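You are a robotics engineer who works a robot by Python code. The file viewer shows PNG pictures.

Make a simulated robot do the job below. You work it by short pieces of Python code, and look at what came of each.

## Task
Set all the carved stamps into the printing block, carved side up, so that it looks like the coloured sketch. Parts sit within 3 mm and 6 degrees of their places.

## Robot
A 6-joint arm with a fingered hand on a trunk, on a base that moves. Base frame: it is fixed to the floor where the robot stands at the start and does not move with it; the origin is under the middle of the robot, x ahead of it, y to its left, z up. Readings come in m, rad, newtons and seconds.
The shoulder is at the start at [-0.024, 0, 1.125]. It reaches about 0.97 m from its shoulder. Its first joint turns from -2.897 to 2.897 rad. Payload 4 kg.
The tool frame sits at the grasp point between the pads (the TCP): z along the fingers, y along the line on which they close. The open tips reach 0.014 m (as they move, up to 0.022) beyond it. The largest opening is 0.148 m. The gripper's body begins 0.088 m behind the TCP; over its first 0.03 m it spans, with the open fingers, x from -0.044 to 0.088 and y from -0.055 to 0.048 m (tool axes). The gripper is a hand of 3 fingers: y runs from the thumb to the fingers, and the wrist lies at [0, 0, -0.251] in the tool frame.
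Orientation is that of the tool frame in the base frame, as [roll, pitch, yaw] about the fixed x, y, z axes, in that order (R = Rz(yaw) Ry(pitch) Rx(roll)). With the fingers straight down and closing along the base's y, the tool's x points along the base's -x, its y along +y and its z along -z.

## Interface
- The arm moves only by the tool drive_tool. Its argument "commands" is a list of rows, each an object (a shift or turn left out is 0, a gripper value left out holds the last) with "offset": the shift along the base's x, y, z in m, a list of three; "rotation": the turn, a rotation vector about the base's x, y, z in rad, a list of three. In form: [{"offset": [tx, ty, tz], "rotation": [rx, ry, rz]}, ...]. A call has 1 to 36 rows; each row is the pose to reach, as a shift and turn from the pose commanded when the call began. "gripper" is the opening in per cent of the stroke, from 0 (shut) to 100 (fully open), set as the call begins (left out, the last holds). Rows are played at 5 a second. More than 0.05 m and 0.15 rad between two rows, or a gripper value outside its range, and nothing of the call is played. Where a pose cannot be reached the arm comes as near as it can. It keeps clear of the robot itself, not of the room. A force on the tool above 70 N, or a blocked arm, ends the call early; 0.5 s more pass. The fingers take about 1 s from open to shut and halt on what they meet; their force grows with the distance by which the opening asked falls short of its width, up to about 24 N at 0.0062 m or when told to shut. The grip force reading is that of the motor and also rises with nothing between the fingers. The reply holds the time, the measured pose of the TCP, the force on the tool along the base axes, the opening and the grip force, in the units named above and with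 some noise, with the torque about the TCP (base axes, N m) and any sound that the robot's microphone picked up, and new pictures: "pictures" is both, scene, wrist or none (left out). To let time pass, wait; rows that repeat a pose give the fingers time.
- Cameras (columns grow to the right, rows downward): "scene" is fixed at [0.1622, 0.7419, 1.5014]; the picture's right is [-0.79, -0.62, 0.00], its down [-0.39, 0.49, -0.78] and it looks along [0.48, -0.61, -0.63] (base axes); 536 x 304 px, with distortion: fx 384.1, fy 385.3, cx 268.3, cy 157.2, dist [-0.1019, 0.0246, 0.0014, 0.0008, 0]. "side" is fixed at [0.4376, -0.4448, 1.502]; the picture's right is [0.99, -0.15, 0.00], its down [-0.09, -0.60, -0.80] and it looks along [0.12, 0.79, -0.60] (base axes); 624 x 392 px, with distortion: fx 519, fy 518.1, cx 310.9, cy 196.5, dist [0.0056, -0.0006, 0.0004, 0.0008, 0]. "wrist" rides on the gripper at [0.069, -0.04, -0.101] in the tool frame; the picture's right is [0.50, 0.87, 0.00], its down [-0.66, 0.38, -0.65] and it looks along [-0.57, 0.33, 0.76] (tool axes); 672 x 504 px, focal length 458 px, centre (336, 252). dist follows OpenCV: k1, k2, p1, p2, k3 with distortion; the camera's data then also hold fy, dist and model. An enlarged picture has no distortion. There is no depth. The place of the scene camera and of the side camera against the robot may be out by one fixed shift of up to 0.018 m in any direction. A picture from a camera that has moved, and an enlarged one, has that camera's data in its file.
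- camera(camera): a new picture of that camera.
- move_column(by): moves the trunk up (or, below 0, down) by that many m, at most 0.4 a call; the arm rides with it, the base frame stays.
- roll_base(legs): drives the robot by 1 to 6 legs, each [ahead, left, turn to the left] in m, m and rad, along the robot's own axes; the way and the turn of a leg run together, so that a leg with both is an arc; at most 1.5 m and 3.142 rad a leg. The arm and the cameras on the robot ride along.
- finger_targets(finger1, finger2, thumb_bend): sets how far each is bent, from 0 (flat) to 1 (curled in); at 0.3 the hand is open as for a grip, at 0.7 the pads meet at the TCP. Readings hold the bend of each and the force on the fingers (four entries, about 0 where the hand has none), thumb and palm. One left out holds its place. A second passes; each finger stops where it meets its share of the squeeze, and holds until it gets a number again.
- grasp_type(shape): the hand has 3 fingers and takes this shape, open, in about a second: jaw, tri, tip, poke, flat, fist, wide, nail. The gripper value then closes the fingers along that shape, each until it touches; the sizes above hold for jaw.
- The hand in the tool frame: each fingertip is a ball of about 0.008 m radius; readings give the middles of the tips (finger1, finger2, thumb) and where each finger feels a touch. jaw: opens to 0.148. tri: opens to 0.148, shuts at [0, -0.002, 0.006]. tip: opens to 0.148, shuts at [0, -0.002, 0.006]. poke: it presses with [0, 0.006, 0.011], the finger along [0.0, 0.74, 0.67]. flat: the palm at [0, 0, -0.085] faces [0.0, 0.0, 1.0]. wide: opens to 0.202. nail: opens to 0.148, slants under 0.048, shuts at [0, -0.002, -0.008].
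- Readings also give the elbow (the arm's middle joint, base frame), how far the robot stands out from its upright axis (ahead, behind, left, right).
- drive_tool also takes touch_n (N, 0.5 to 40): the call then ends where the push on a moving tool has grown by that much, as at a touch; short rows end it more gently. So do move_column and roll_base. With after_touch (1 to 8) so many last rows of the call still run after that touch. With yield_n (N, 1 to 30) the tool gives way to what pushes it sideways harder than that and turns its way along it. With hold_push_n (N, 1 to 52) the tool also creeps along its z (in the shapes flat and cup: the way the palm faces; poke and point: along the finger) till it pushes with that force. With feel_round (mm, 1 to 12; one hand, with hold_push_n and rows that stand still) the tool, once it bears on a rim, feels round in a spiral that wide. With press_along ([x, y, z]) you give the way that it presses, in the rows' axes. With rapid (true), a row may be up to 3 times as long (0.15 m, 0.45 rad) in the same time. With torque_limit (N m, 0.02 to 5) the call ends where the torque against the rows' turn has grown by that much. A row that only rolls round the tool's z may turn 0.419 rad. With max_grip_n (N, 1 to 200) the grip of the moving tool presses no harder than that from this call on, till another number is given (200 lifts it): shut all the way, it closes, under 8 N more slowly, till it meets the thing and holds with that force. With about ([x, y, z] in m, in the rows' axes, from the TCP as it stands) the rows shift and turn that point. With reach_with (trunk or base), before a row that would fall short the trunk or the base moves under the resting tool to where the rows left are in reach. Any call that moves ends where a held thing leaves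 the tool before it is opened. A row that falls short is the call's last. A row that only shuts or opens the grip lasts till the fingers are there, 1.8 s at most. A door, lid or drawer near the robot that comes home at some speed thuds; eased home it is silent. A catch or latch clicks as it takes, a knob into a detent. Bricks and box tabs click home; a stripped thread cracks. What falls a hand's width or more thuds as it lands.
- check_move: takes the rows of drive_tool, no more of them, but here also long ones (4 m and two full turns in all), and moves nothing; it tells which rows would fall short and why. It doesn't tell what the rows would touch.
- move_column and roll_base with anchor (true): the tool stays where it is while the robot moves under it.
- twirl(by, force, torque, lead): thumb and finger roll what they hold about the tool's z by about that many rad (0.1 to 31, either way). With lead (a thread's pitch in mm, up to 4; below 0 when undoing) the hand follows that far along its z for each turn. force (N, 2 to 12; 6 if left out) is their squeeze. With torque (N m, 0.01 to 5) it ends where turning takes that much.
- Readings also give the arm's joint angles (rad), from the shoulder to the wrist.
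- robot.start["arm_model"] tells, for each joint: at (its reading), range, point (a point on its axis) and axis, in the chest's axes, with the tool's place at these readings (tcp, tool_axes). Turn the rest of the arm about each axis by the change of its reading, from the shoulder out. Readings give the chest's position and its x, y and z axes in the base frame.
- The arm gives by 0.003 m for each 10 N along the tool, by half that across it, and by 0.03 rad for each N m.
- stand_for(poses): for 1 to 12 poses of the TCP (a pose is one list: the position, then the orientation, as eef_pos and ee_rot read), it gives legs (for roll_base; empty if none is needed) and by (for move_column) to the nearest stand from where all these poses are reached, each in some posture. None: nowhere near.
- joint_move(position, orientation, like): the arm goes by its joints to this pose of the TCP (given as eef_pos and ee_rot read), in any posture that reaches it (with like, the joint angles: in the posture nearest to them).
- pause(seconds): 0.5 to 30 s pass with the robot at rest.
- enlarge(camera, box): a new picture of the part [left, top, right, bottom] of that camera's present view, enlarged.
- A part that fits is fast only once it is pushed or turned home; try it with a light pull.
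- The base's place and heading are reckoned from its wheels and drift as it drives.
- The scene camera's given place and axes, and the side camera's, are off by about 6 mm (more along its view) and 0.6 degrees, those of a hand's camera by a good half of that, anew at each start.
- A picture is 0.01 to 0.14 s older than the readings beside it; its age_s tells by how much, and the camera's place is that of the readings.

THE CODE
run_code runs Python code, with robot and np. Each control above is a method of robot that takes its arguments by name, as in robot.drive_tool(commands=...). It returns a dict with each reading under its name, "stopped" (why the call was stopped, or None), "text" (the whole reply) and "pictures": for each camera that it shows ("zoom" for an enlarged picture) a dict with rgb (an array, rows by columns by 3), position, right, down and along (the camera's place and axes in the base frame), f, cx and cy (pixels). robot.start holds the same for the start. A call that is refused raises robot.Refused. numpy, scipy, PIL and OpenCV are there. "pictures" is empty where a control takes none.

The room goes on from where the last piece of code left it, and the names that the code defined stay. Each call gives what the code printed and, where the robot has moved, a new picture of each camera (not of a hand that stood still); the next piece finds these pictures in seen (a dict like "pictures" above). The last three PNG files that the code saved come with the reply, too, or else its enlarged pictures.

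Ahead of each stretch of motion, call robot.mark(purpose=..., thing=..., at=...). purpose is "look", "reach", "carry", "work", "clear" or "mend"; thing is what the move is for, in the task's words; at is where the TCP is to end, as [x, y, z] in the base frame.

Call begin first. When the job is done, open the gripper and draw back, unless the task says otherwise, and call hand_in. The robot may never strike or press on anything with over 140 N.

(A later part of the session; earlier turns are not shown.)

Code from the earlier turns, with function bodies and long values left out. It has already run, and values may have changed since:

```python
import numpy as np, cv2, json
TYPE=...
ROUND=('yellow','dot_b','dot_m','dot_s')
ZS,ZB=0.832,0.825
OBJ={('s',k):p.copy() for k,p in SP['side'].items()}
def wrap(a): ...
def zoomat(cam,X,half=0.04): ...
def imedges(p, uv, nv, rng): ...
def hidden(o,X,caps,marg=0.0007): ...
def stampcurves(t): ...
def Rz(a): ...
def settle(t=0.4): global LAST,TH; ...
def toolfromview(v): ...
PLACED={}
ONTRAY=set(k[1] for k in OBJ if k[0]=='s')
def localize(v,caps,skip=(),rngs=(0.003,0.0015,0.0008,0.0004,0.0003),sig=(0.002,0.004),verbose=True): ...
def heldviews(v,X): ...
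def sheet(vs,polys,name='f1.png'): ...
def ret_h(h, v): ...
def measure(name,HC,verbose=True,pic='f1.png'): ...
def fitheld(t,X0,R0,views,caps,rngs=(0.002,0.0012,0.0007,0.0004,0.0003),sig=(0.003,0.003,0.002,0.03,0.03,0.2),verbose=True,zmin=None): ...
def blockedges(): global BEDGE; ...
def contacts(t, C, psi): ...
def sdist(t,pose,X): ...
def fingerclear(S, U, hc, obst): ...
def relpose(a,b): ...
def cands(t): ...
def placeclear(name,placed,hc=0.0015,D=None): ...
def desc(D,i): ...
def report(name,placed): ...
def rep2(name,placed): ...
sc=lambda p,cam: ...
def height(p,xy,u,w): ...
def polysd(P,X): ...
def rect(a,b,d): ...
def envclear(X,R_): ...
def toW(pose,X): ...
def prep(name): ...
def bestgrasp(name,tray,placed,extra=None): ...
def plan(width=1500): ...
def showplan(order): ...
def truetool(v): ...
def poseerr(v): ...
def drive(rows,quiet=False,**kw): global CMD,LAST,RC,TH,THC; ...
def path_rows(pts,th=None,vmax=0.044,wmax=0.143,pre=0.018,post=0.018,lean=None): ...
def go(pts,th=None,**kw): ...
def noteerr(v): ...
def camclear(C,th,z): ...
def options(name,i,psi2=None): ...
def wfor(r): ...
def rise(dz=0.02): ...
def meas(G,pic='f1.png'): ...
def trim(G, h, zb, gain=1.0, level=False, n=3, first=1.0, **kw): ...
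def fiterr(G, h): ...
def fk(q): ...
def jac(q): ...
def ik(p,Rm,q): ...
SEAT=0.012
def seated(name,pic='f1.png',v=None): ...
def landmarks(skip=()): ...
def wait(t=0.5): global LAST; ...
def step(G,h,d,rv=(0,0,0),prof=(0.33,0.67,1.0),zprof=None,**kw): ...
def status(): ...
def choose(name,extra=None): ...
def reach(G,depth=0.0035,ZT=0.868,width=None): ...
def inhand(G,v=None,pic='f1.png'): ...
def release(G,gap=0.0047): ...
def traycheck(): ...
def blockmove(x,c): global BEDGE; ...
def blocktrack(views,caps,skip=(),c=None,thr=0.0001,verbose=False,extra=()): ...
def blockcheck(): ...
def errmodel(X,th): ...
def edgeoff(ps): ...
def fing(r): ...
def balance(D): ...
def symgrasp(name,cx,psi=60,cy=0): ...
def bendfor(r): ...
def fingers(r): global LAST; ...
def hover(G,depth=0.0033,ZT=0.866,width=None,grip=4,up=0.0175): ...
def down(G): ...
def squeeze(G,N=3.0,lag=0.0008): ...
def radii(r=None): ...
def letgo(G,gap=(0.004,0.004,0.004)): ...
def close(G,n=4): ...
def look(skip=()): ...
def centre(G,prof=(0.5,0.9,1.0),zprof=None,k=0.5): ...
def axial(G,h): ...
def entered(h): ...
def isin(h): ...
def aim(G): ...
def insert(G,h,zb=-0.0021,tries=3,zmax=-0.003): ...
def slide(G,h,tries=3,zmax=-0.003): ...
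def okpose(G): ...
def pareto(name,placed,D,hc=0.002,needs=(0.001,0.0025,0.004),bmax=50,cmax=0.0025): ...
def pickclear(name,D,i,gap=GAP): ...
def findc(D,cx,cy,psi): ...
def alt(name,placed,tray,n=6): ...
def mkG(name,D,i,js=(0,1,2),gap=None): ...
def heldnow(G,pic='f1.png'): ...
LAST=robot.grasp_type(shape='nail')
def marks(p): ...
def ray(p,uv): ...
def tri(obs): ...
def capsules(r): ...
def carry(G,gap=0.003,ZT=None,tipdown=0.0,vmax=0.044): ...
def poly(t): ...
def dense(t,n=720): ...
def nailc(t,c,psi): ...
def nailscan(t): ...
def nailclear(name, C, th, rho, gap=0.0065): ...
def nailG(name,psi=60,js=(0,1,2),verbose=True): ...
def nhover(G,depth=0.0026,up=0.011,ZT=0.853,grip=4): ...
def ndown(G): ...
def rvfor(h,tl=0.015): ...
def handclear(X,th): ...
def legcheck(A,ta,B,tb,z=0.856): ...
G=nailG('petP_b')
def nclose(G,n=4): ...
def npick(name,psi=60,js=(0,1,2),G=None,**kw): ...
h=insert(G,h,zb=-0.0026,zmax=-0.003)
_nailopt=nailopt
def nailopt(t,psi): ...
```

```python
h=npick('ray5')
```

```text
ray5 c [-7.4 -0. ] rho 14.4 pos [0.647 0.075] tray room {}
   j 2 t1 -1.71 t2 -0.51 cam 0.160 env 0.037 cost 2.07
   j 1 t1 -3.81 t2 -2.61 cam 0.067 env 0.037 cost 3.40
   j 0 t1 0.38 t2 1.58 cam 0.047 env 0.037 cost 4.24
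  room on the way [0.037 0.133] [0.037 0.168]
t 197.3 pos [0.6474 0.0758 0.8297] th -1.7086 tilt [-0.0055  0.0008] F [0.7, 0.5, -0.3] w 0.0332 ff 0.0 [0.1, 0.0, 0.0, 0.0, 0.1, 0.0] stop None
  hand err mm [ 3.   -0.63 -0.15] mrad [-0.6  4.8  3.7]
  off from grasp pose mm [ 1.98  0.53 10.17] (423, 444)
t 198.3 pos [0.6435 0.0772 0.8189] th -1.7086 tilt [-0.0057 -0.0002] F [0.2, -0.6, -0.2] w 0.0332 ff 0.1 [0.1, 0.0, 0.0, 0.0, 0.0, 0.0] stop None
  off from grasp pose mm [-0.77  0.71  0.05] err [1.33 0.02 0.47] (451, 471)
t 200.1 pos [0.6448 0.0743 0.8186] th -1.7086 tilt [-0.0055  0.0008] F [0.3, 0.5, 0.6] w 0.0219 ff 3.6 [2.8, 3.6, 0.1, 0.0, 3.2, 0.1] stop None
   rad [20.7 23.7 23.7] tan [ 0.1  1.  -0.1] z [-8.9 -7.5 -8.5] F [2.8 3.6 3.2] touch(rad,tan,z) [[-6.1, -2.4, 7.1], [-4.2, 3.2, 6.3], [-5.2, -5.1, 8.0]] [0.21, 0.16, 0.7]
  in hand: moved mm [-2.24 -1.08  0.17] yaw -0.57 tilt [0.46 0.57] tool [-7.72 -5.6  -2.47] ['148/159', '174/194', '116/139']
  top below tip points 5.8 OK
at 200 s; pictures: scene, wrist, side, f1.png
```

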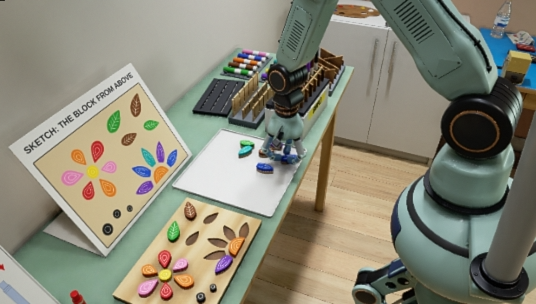

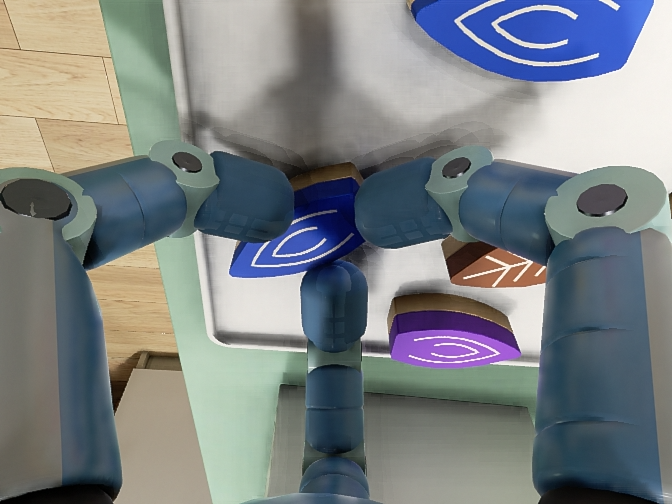

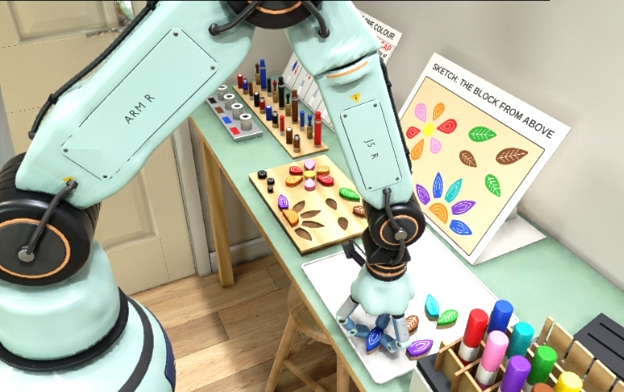

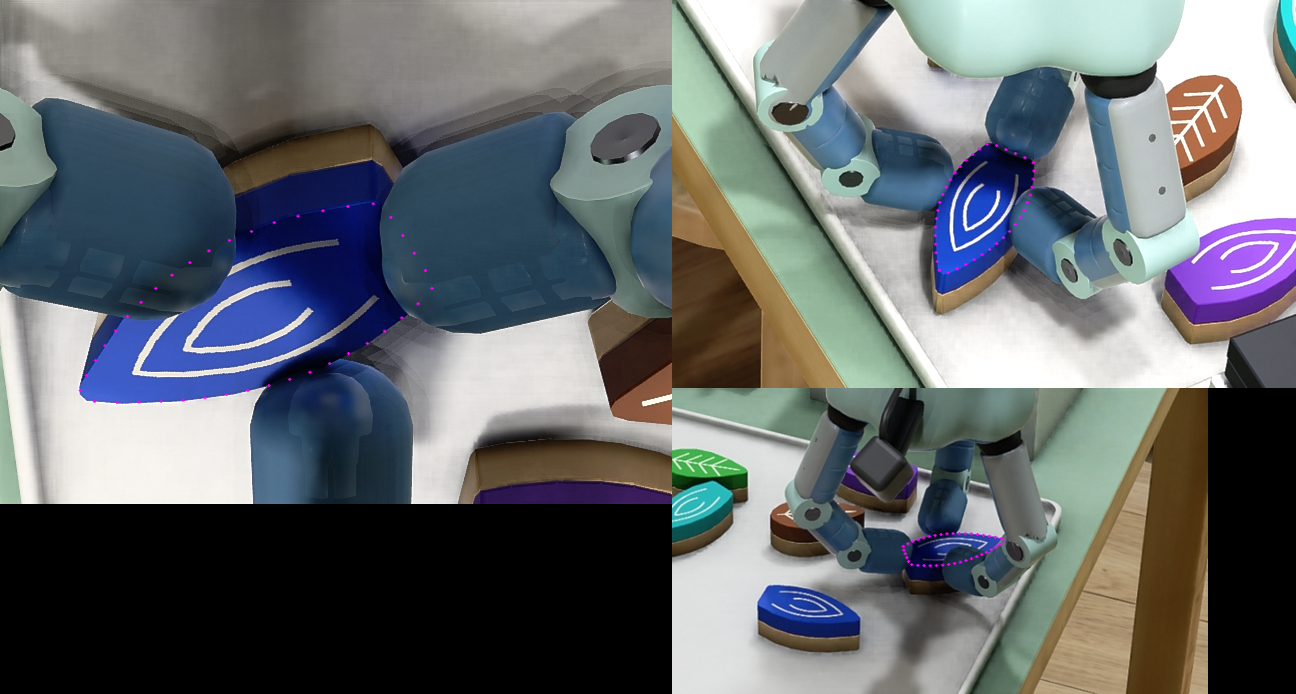

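```python
h=carry(G,gap=0.004,tipdown=0.03)
```

```text
t 203.0 pos [0.5593 0.3468 0.8366] th -0.5032 tilt [-0.0253  0.0328] F [0.1, 0.6, -0.9] w 0.0215 ff 3.9 [1.9, 3.9, 0.0, 0.0, 4.5, 0.0] stop None
   rad [20.3 23.7 23.7] tan [-0.4  1.  -0.1] z [-8.2 -7.5 -8.5] F [1.9 3.9 4.5] touch(rad,tan,z) [[-5.7, -1.1, 7.2], [-5.2, 4.4, 7.6], [-5.4, -4.3, 6.8]]
  OFF mm [-1.37  0.23  4.74] dyaw 0.95 tilt [ 0.63 -2.47] zrange [3.6 5.7] slip [ 0.04 -0.11  0.03] ['103/147', '109/182', '43/85'] (593, 628) tool-cmd [-0.09 -0.55  1.41]
  hand err mm [-0.09 -0.55  1.41] mrad [ 0.3 -0.2 -2.8]
at 203 s; pictures: scene, wrist, side, f1.png
```

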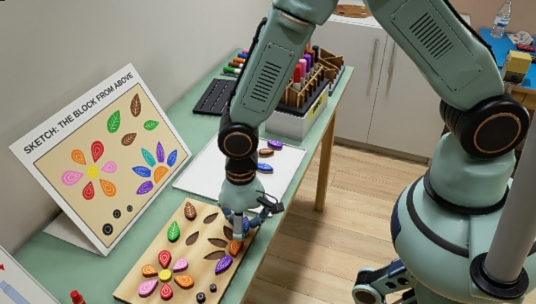

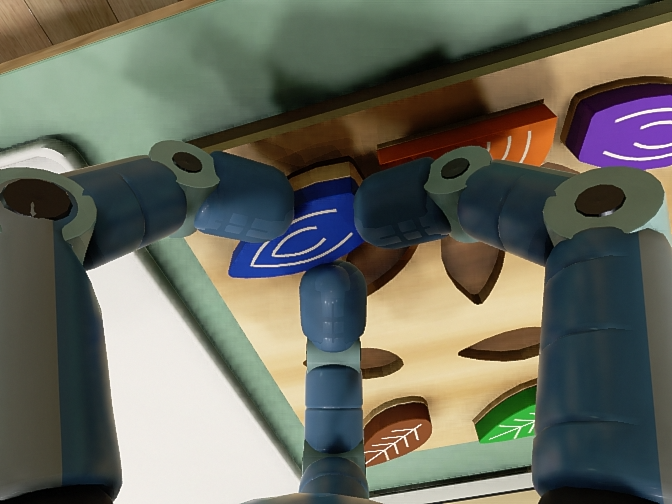

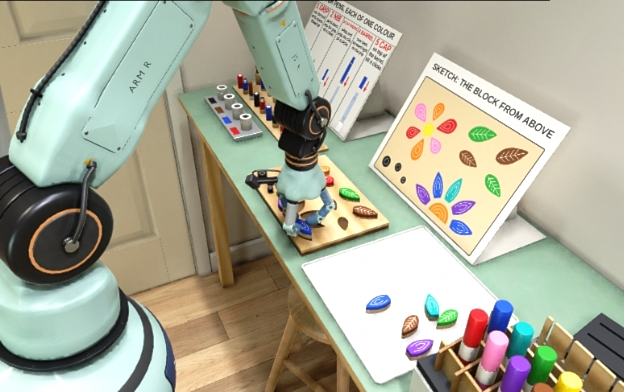

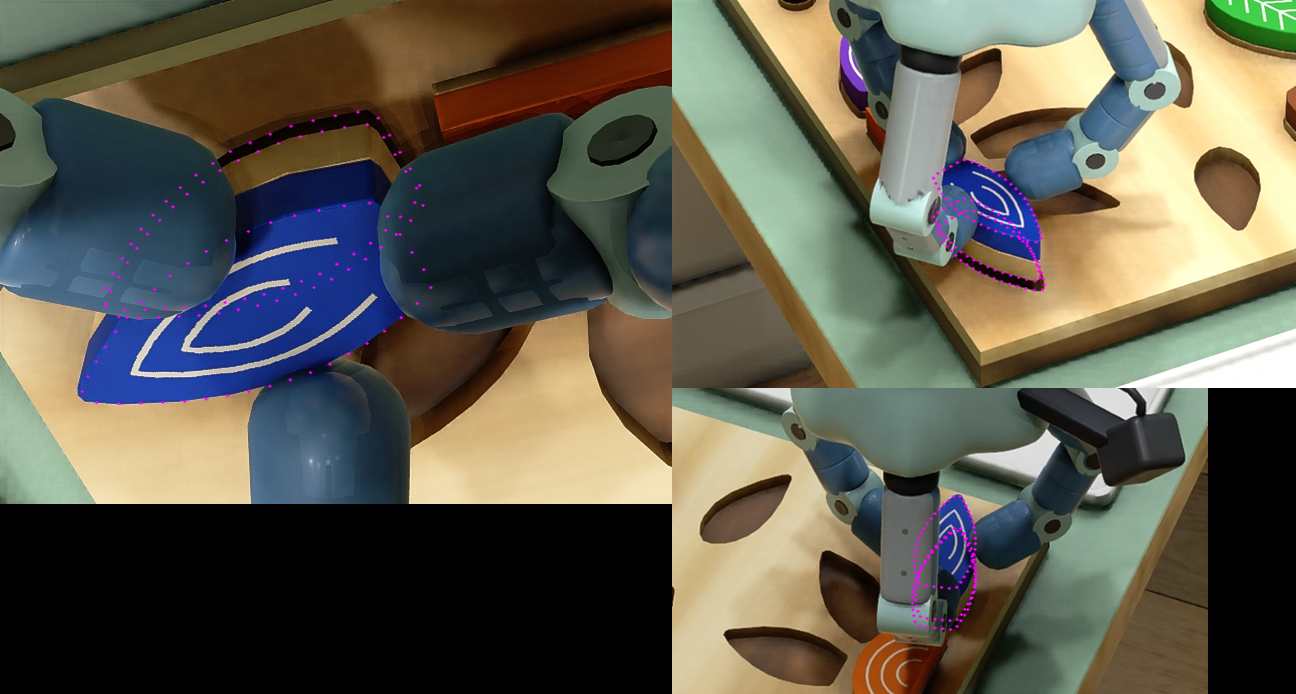

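```python
h=insert(G,h,zb=-0.0027,zmax=-0.003)
if isin(h): hs=release(G,gap=0.006)
```

```text
t 204.2 pos [0.5601 0.347  0.831 ] th -0.5166 tilt [-0.011   0.0069] F [0.0, -0.3, -0.4] w 0.0215 ff 4.2 [2.0, 4.0, 0.0, 0.0, 4.7, 0.0] stop None
  OFF mm [ 0.27  0.03 -3.03] dyaw -0.62 tilt [-0.23 -0.27] zrange [-3.1 -2.9] slip [ 0.08 -0.18 -0.24] ['114/121', '68/149', '52/68'] (521, 548) tool-cmd [ 0.57 -0.09  1.32]
  asked [ 0.79  0.2  -7.71] got [ 1.46  0.65 -7.81] fit 0.35
   rad [20.3 23.7 23.7] tan [-0.4  1.  -0.1] z [-8.2 -7.5 -8.5] F [2.  4.  4.7] touch(rad,tan,z) [[-5.4, -0.5, 6.3], [-5.4, 3.7, 6.4], [-5.4, -5.0, 7.7]]
IN
t 205.2 pos [0.5602 0.3471 0.8313] th -0.5166 tilt [-0.011   0.0069] F [-0.5, 0.3, 0.4] w 0.0309 ff 0.0 [0.1, 0.1, 0.1, 0.0, 0.0, 0.1] stop None
ray5 NOT SEATED top offset mm [-0.1  -0.2   0.07] dyaw 0.26 tilt [-1.35 -1.07] ['161/175', '116/160', '91/101']
at 205 s; pictures: scene, wrist, side, f1.png
```

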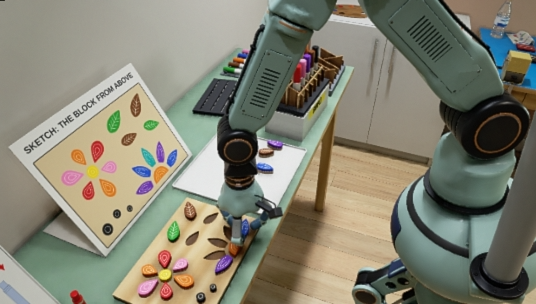

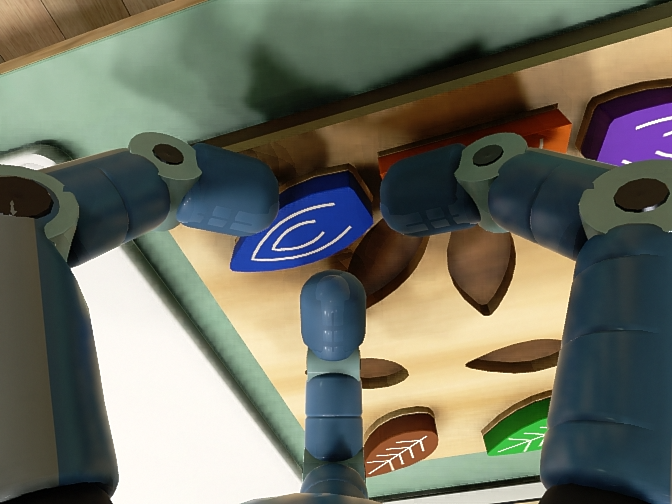

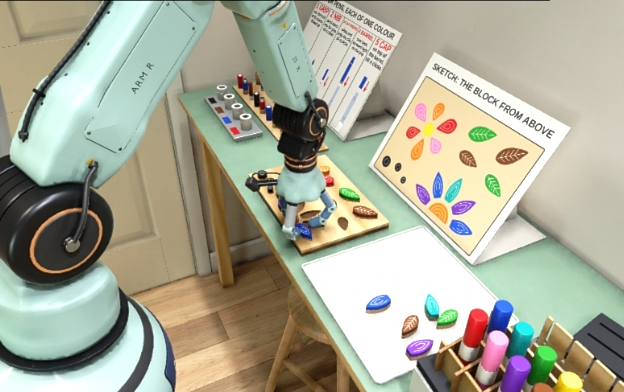

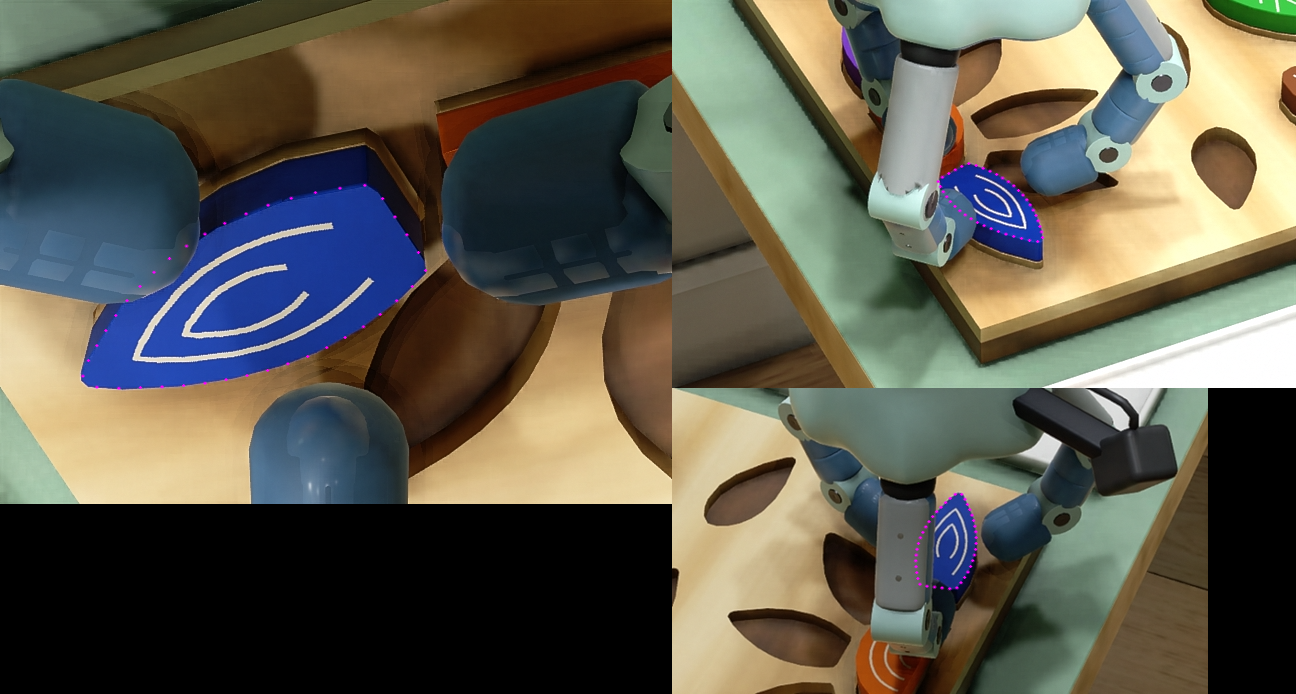

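```python
PLACED['ray5']=np.r_[hs['X'][:2],OBJ[('p','ray5')][2]+np.radians(0.26)]
h=npick('ray2')
def fixedfit(name,pic=None):
    pk=OBJ[('p',name)]; t=TYPE[name]; X=np.r_[pk[:2],ZB+SEAT]; vs=[zoomat('side',X),zoomat('scene',X)]; best=None
    caps=capsules(LAST)
    for dz in (0,0.0015,0.003):
        q=fitheld(t,X+[0,0,dz],Rz(pk[2]),vs,caps,verbose=False,rngs=(0.0012,0.0007,0.0004,0.0003),sig=(0.003,0.003,0.002,0.06,0.06,0.1))
        if best is None or q['nin']>best['nin']: best=q
    q=best; dy=0 if t in ROUND else wrap(np.arctan2(q['R'][1,0],q['R'][0,0])-pk[2])
    print('%-8s'%name,'top offset mm',np.round((q['X']-X)*1000,2),'dyaw %.2f'%np.degrees(dy),'tilt',np.round(np.degrees(q['R'][:2,2]),2),q['inl']); q['vs']=vs; return q
q=fixedfit('ray5')
```

```text
ray2 c [-7.4 -0. ] rho 14.4 pos [0.674 0.142] tray room {}
   j 0 t1 -0.21 t2 -2.71 cam 0.146 env 0.102 cost 3.78
  room on the way [0.102 0.158] [0.102 0.152]
t 207.5 pos [0.672  0.14   0.8295] th -0.2116 tilt [-0.0009  0.0006] F [0.3, -0.3, -0.3] w 0.0311 ff 0.1 [0.1, 0.0, 0.0, 0.1, 0.1, 0.0] stop None
  hand err mm [ 1.42 -1.3   0.26] mrad [ 2.7 -3.7 -0.4]
  off from grasp pose mm [-0.14 -1.13 10.55] (429, 476)
t 208.4 pos [0.671  0.1416 0.8178] th -0.2116 tilt [ 0.0006 -0.0018] F [-0.1, -1.0, 0.3] w 0.0311 ff 0.0 [0.1, 0.0, 0.0, 0.0, 0.0, 0.1] stop None
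  off from grasp pose mm [-0.84  0.85 -0.49] err [0.52 0.02 0.16] (387, 425)
t 210.2 pos [0.673  0.1412 0.819 ] th -0.2116 tilt [ 0.0006 -0.0018] F [-1.1, 0.3, 0.5] w 0.0219 ff 1.9 [3.2, 1.2, 0.1, 0.0, 3.4, 0.1] stop None
   rad [23.6 20.9 24. ] tan [ 0.1  0.6 -0.1] z [-7.7 -9.6 -7.8] F [3.2 1.2 3.4] touch(rad,tan,z) [[-5.8, -4.8, 6.5], [-7.1, -1.2, 7.9], [-5.5, 5.3, 6.8]] [-0.02, -0.37, 0.16]
  in hand: moved mm [-2.34 -1.08  0.52] yaw -0.27 tilt [0.93 1.12] tool [ 8.36 -5.39 -3.1 ] ['102/118', '122/142', '107/125']
  top below tip points 5.3 OK
ray5     top offset mm [-0.18 -0.07  0.16] dyaw 0.07 tilt [-1.05 -1.2 ] ['206/229', '157/197']
at 210 s; pictures: scene, wrist, side, f1.png
```

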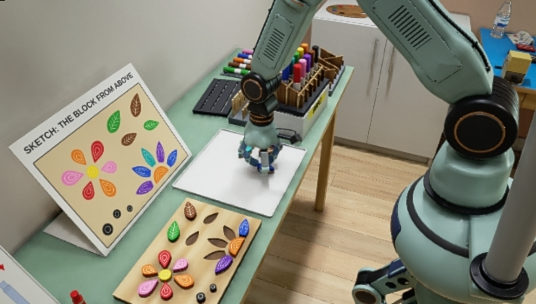

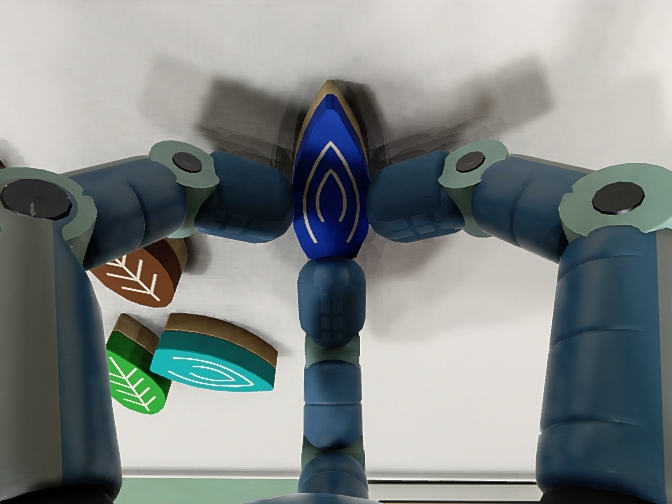

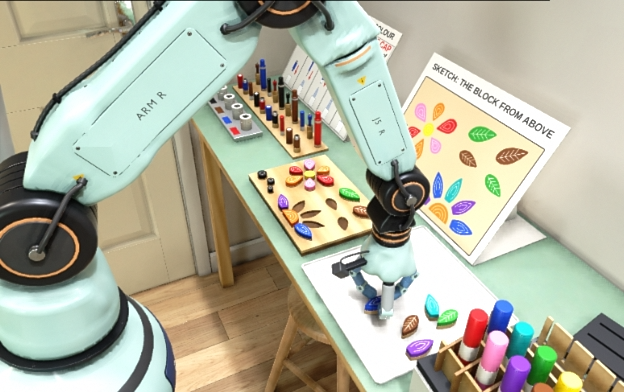

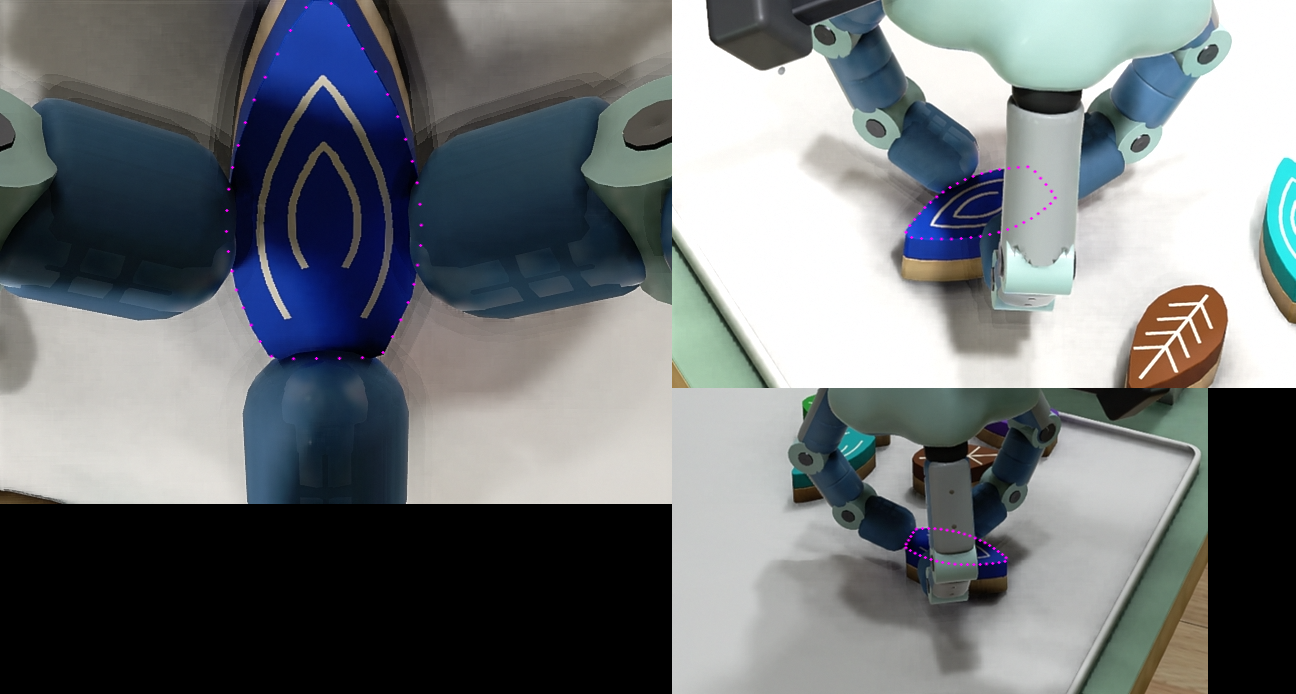

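```python
h=carry(G,gap=0.0038,tipdown=0.012)
```

```text
t 214.9 pos [0.5617 0.4177 0.8374] th -2.7058 tilt [-0.012  -0.0382] F [0.5, 0.1, -1.1] w 0.0209 ff 3.8 [4.7, 0.9, 0.1, 0.0, 4.8, 0.1] stop None
   rad [23.6 19.1 24. ] tan [ 0.1 -0.3 -0.1] z [-7.7 -7.9 -7.8] F [4.7 0.9 4.8] touch(rad,tan,z) [[-5.5, -5.5, 6.9], [-4.1, -0.1, 6.4], [-4.6, 5.7, 7.8]]
  OFF mm [ 0.57 -1.12  5.04] dyaw 0.01 tilt [-1.47  0.89] zrange [4.7 5.4] slip [ 0.   -0.08 -0.49] ['96/107', '125/175', '59/67'] (546, 636) tool-cmd [ 0.1  -2.22  2.58]
  hand err mm [ 0.1  -2.22  2.58] mrad [-1.6  4.  -0.4]
at 215 s; pictures: scene, wrist, side, f1.png
```

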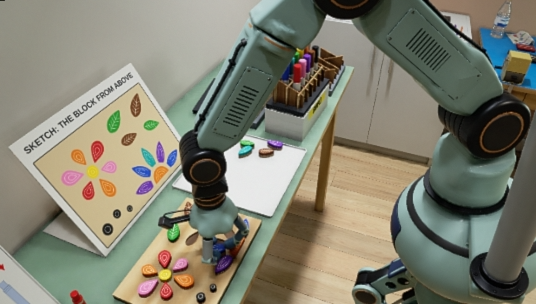

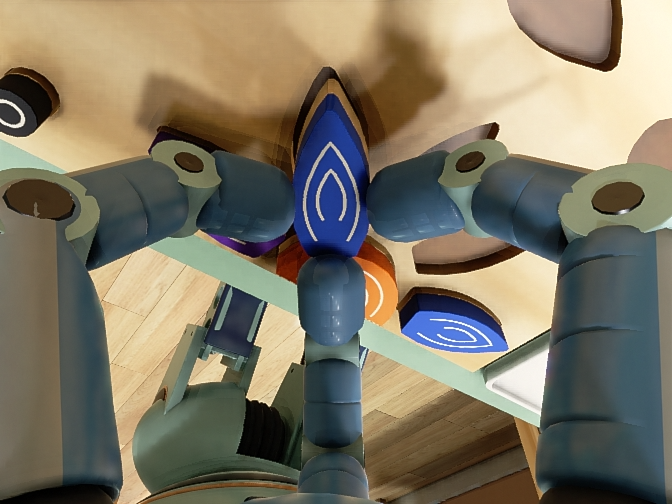

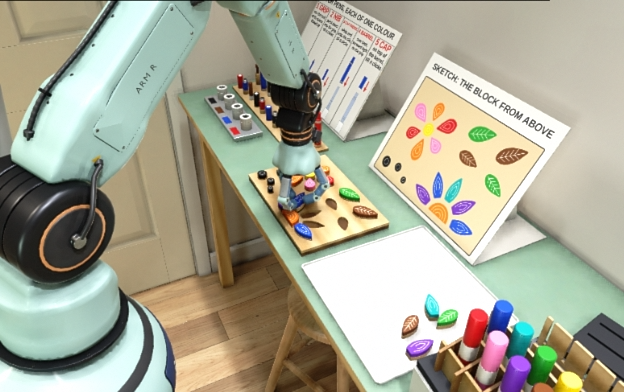

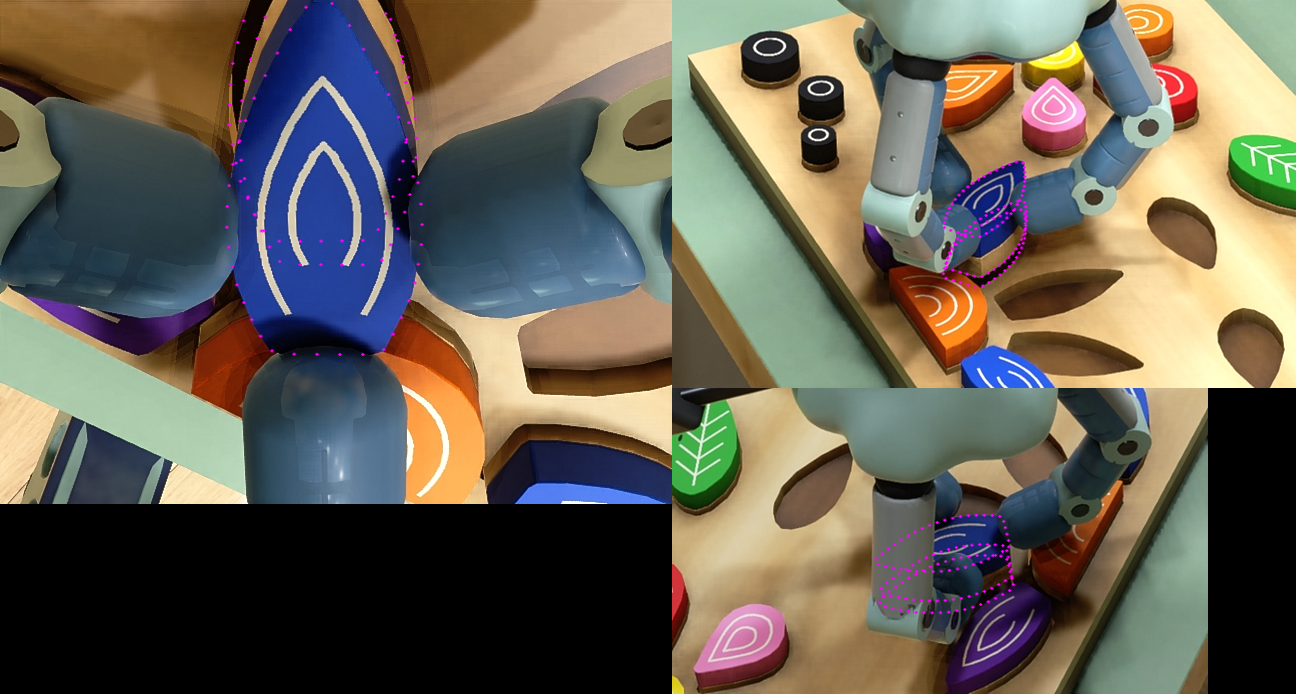

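```python
h=insert(G,h,zb=-0.0026,zmax=-0.003)
if isin(h): hs=release(G,gap=0.006)
```

```text
t 216.2 pos [0.5619 0.4182 0.8288] th -2.7070 tilt [-0.0306 -0.0291] F [-0.9, 0.2, 0.4] w 0.0208 ff 3.9 [4.7, 0.9, 0.1, 0.1, 5.2, 0.0] stop None
  OFF mm [-0.03 -0.55 -3.25] dyaw 0.01 tilt [-0.69  0.99] zrange [-3.5 -3. ] slip [-0.17  0.2  -0.22] ['97/108', '83/113', '50/52'] (530, 626) tool-cmd [ 0.67 -1.82  1.52]
  asked [-0.78  0.02 -6.98] got [-0.21  0.42 -8.04] fit 0.55
   rad [23.6 19.1 23.4] tan [ 0.1 -0.3 -0.2] z [-7.7 -7.9 -6.9] F [4.7 0.9 5.2] touch(rad,tan,z) [[-5.7, -5.3, 6.9], [-4.1, 0.9, 6.9], [-4.6, 5.4, 6.5]]
IN
t 217.2 pos [0.5621 0.4182 0.8291] th -2.7070 tilt [-0.0306 -0.0291] F [0.3, 0.1, -0.6] w 0.0304 ff 0.0 [0.1, 0.0, 0.0, 0.1, 0.0, 0.0] stop None
ray2 SEATED top offset mm [-0.06  0.01 -0.04] dyaw -0.04 tilt [0.1  0.84] ['145/150', '119/160', '81/85']
at 217 s; pictures: scene, wrist, side, f1.png
```

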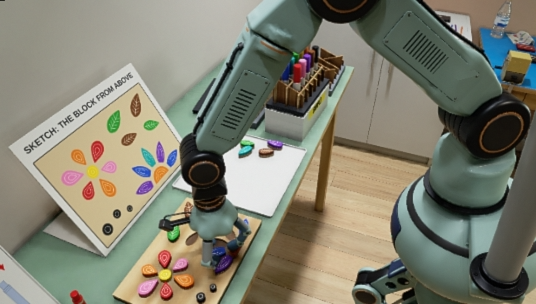

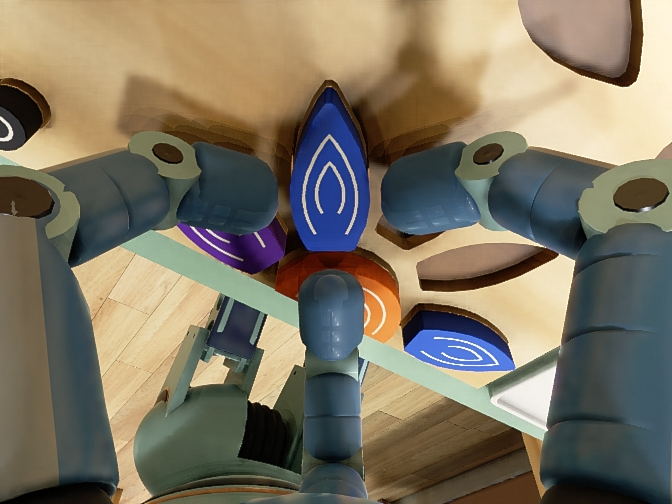

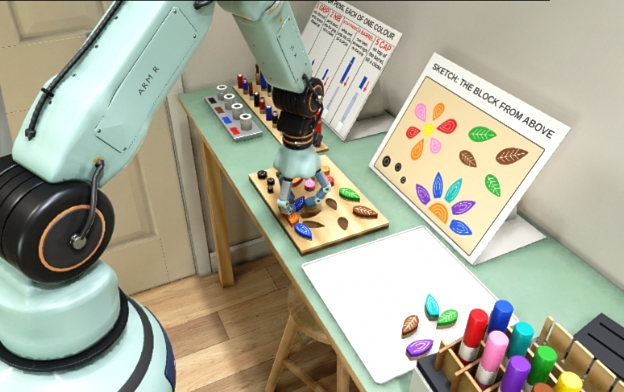

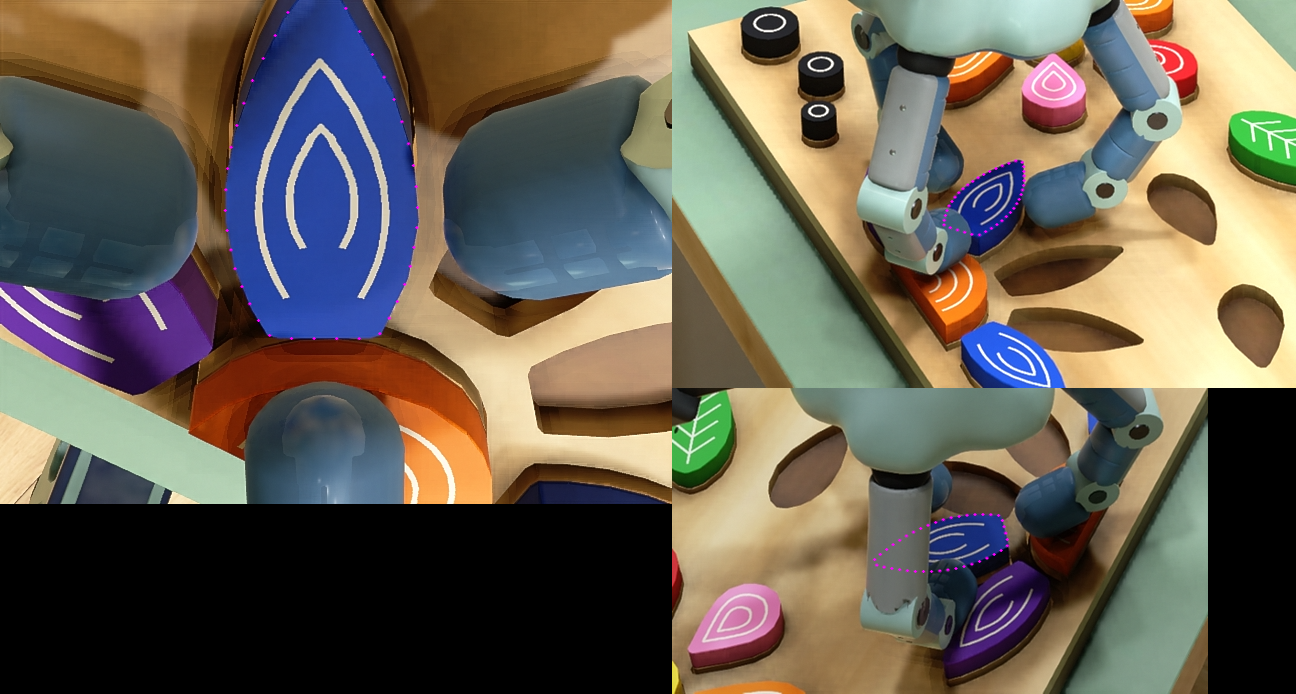

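```python
traycheck(); h=npick('leafB_s')
```

```text
tray: unchanged
leafB_s c [-7.  0.] rho 14.1 pos [0.71 0.09] tray room {'ray3': np.float64(3.6), 'ray4': np.float64(3.8)}
   j 2 t1 -1.88 t2 -0.84 cam 0.158 env 0.037 cost 1.88
   j 1 t1 -3.97 t2 -2.93 cam 0.056 env 0.037 cost 2.84
   j 0 t1 0.22 t2 1.25 cam 0.058 env 0.037 cost 4.47
  room on the way [0.037 0.152] [0.037 0.164]
t 220.2 pos [0.7085 0.0899 0.8293] th -1.8776 tilt [ 0.0022 -0.0017] F [-0.2, 0.6, -0.3] w 0.0306 ff 0.0 [0.0, 0.0, 0.0, 0.0, 0.0, 0.1] stop None
  hand err mm [ 1.2  -2.61  0.38] mrad [-1.3 -1.  -1.4]
  off from grasp pose mm [-0.01 -1.5  10.68] (287, 324)
t 221.1 pos [0.7085 0.0911 0.8192] th -1.8806 tilt [ 0.0025 -0.0008] F [-0.1, 0.1, 0.1] w 0.0306 ff 0.0 [0.0, 0.0, 0.0, 0.0, 0.0, 0.0] stop None
  off from grasp pose mm [0.17 0.22 0.51] err [ 1.33 -1.51  1.22] (342, 362)
t 222.7 pos [0.7081 0.0911 0.8189] th -1.8806 tilt [ 0.0025 -0.0008] F [0.7, 0.3, 0.5] w 0.0216 ff 4.2 [2.8, 4.0, 0.1, 0.0, 3.2, 0.0] stop None
   rad [22.4 23.9 23.8] tan [-0.2  0.  -0.3] z [-8.1 -7.6 -8. ] F [2.8 4.  3.2] touch(rad,tan,z) [[-6.5, 0.1, 5.3], [-4.9, 4.9, 7.1], [-5.7, -4.5, 6.8]] [0.4, -0.08, 0.73]
  in hand: moved mm [-0.37  0.27  0.36] yaw 1.26 tilt [ 1.96 -0.35] tool [-6.06 -4.32 -3.28] ['148/166', '171/188', '72/112']
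  top below tip points 4.6 OK
at 223 s; pictures: scene, wrist, side, f1.png
```

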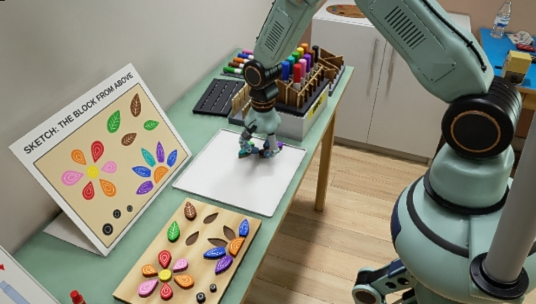

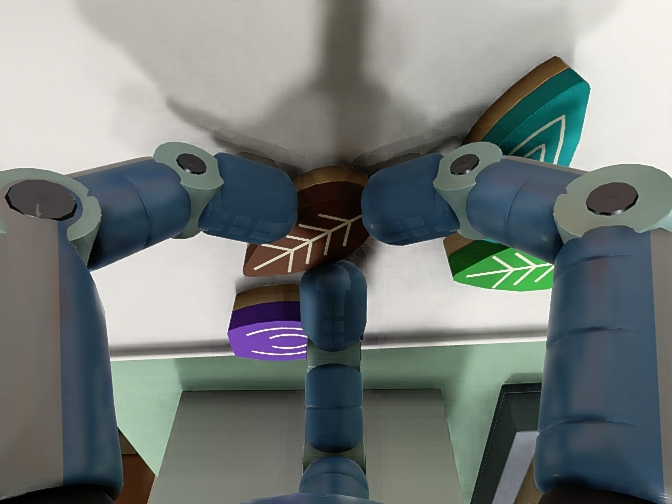

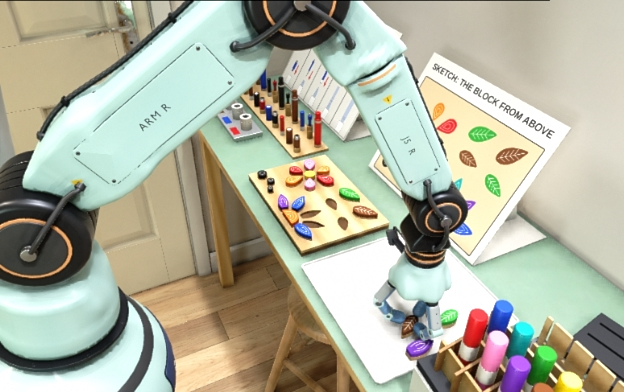

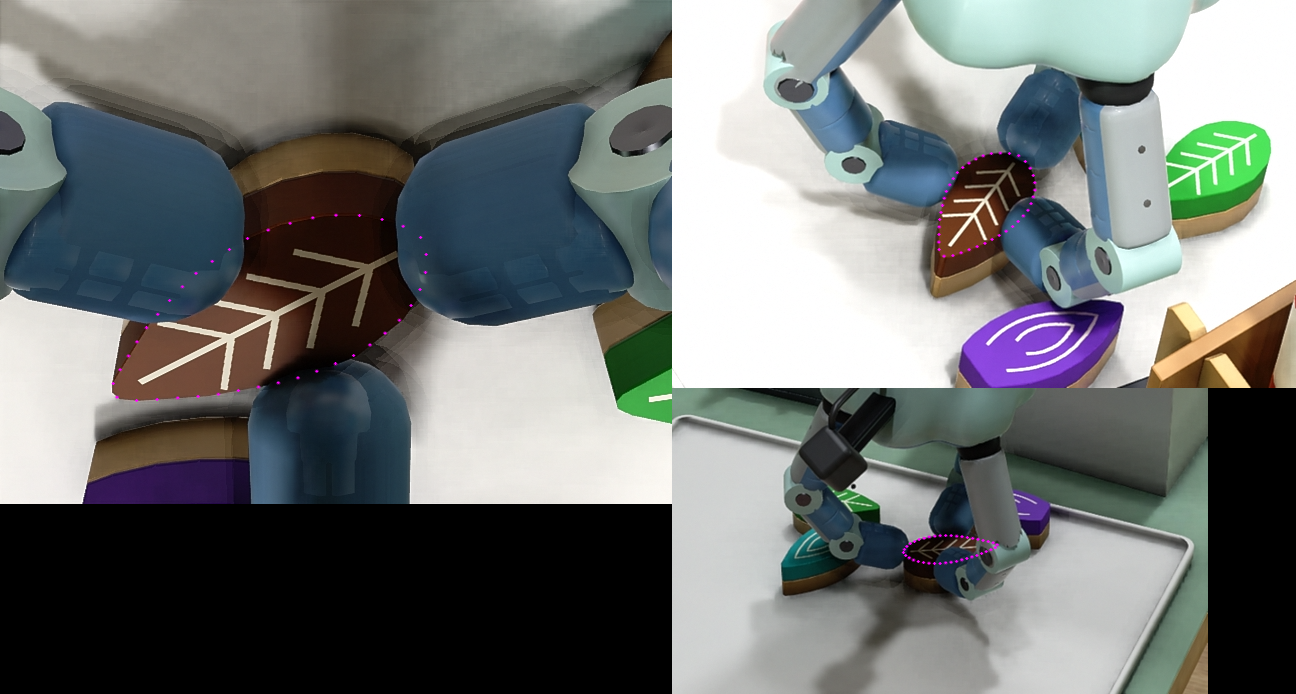

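```python
h=carry(G,gap=0.004,tipdown=0.02)
```

```text
t 225.7 pos [0.6377 0.4355 0.835 ] th -0.8704 tilt [0.0231 0.0417] F [-0.5, 0.0, -0.7] w 0.0213 ff 3.8 [1.0, 3.6, 0.1, 0.1, 3.6, 0.0] stop None
   rad [22.4 21.9 23.8] tan [-0.2 -0.5 -0.3] z [-8.1 -7.8 -8. ] F [1.  3.6 3.6] touch(rad,tan,z) [[-5.3, -0.6, 7.2], [-3.0, 5.3, 6.2], [-5.6, -4.7, 7.6]]
  OFF mm [0.16 0.64 2.85] dyaw -0.10 tilt [-1.5   1.71] zrange [2.1 3.7] slip [-0.25  0.16 -0.43] ['142/161', '140/183', '131/147'] (787, 856) tool-cmd [1.12 0.51 0.24]
  hand err mm [1.12 0.51 0.24] mrad [-3.7 -3.1 -1.1]
at 226 s; pictures: scene, wrist, side, f1.png
```

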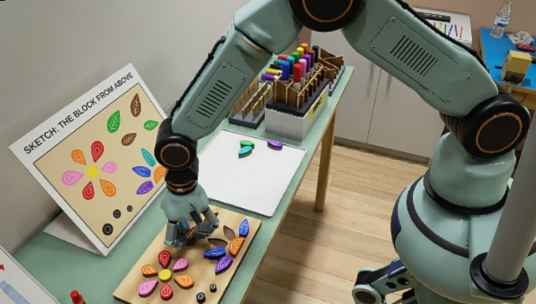

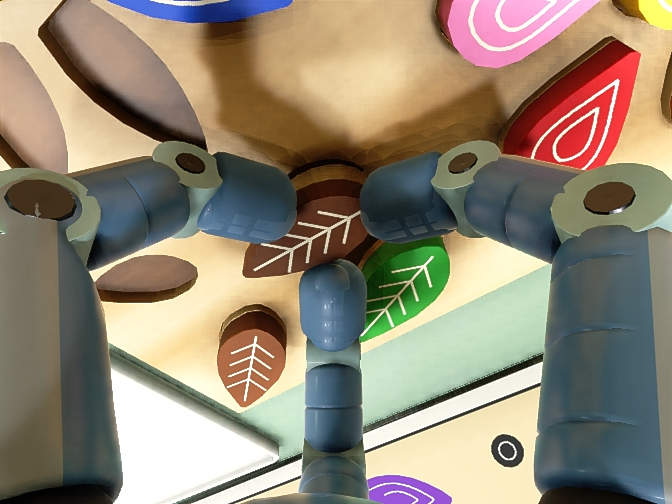

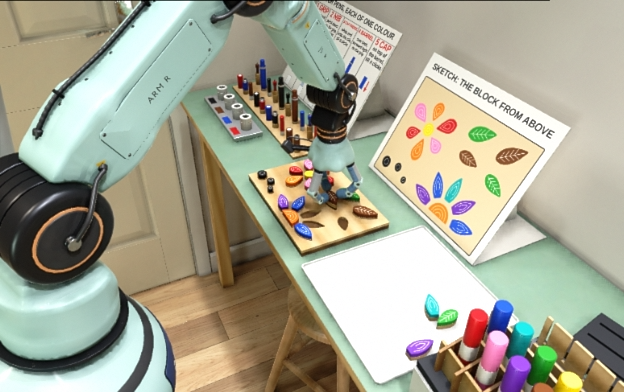

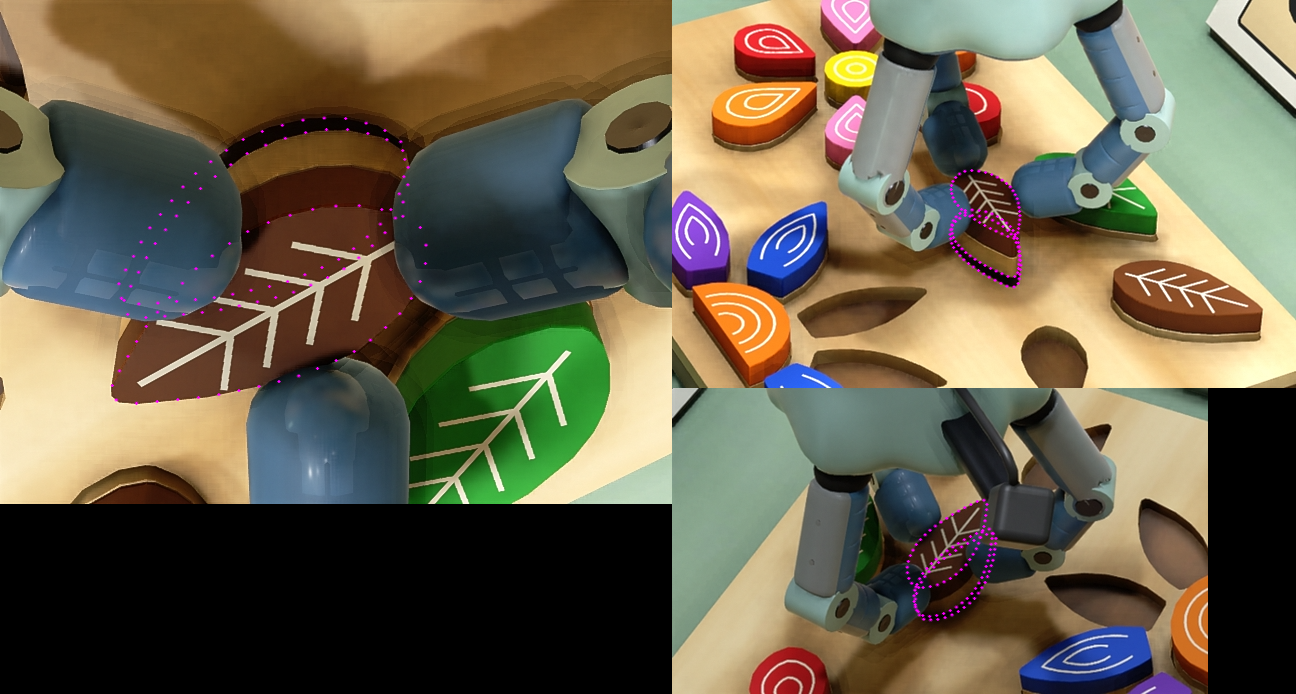

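```python
h=insert(G,h,zb=-0.003,zmax=-0.0035)
if isin(h): hs=release(G,gap=0.006)
```

```text
t 226.9 pos [0.6378 0.4353 0.8295] th -0.8697 tilt [0.003  0.0654] F [0.0, 0.4, -0.5] w 0.0213 ff 4.1 [1.0, 3.8, 0.1, 0.1, 3.5, 0.1] stop None
  OFF mm [ 0.03 -0.19 -1.91] dyaw 1.73 tilt [-1.32  0.22] zrange [-2.2 -1.6] slip [-0.13  0.08 -0.15] ['112/123', '76/136', '93/108'] (760, 826) tool-cmd [ 0.97 -0.32  2.14]
  asked [ 0.16 -0.47 -6.31] got [ 0.   -1.3  -4.41] fit 0.61
   rad [22.4 21.9 24.2] tan [-0.2 -0.5 -0.4] z [-8.1 -7.8 -8.4] F [1.  3.8 3.5] touch(rad,tan,z) [[-5.4, -0.2, 6.9], [-3.9, 4.8, 7.0], [-6.3, -3.6, 6.7]]
IN
t 227.9 pos [0.6388 0.4353 0.8299] th -0.8697 tilt [0.003  0.0654] F [0.3, -0.4, 0.5] w 0.0307 ff 0.1 [0.1, 0.0, 0.0, 0.1, 0.1, 0.1] stop None
leafB_s SEATED top offset mm [ 0.05  0.23 -0.04] dyaw 1.87 tilt [-0.26 -0.25] ['164/180', '132/176', '146/161']
at 228 s; pictures: scene, wrist, side, f1.png
```

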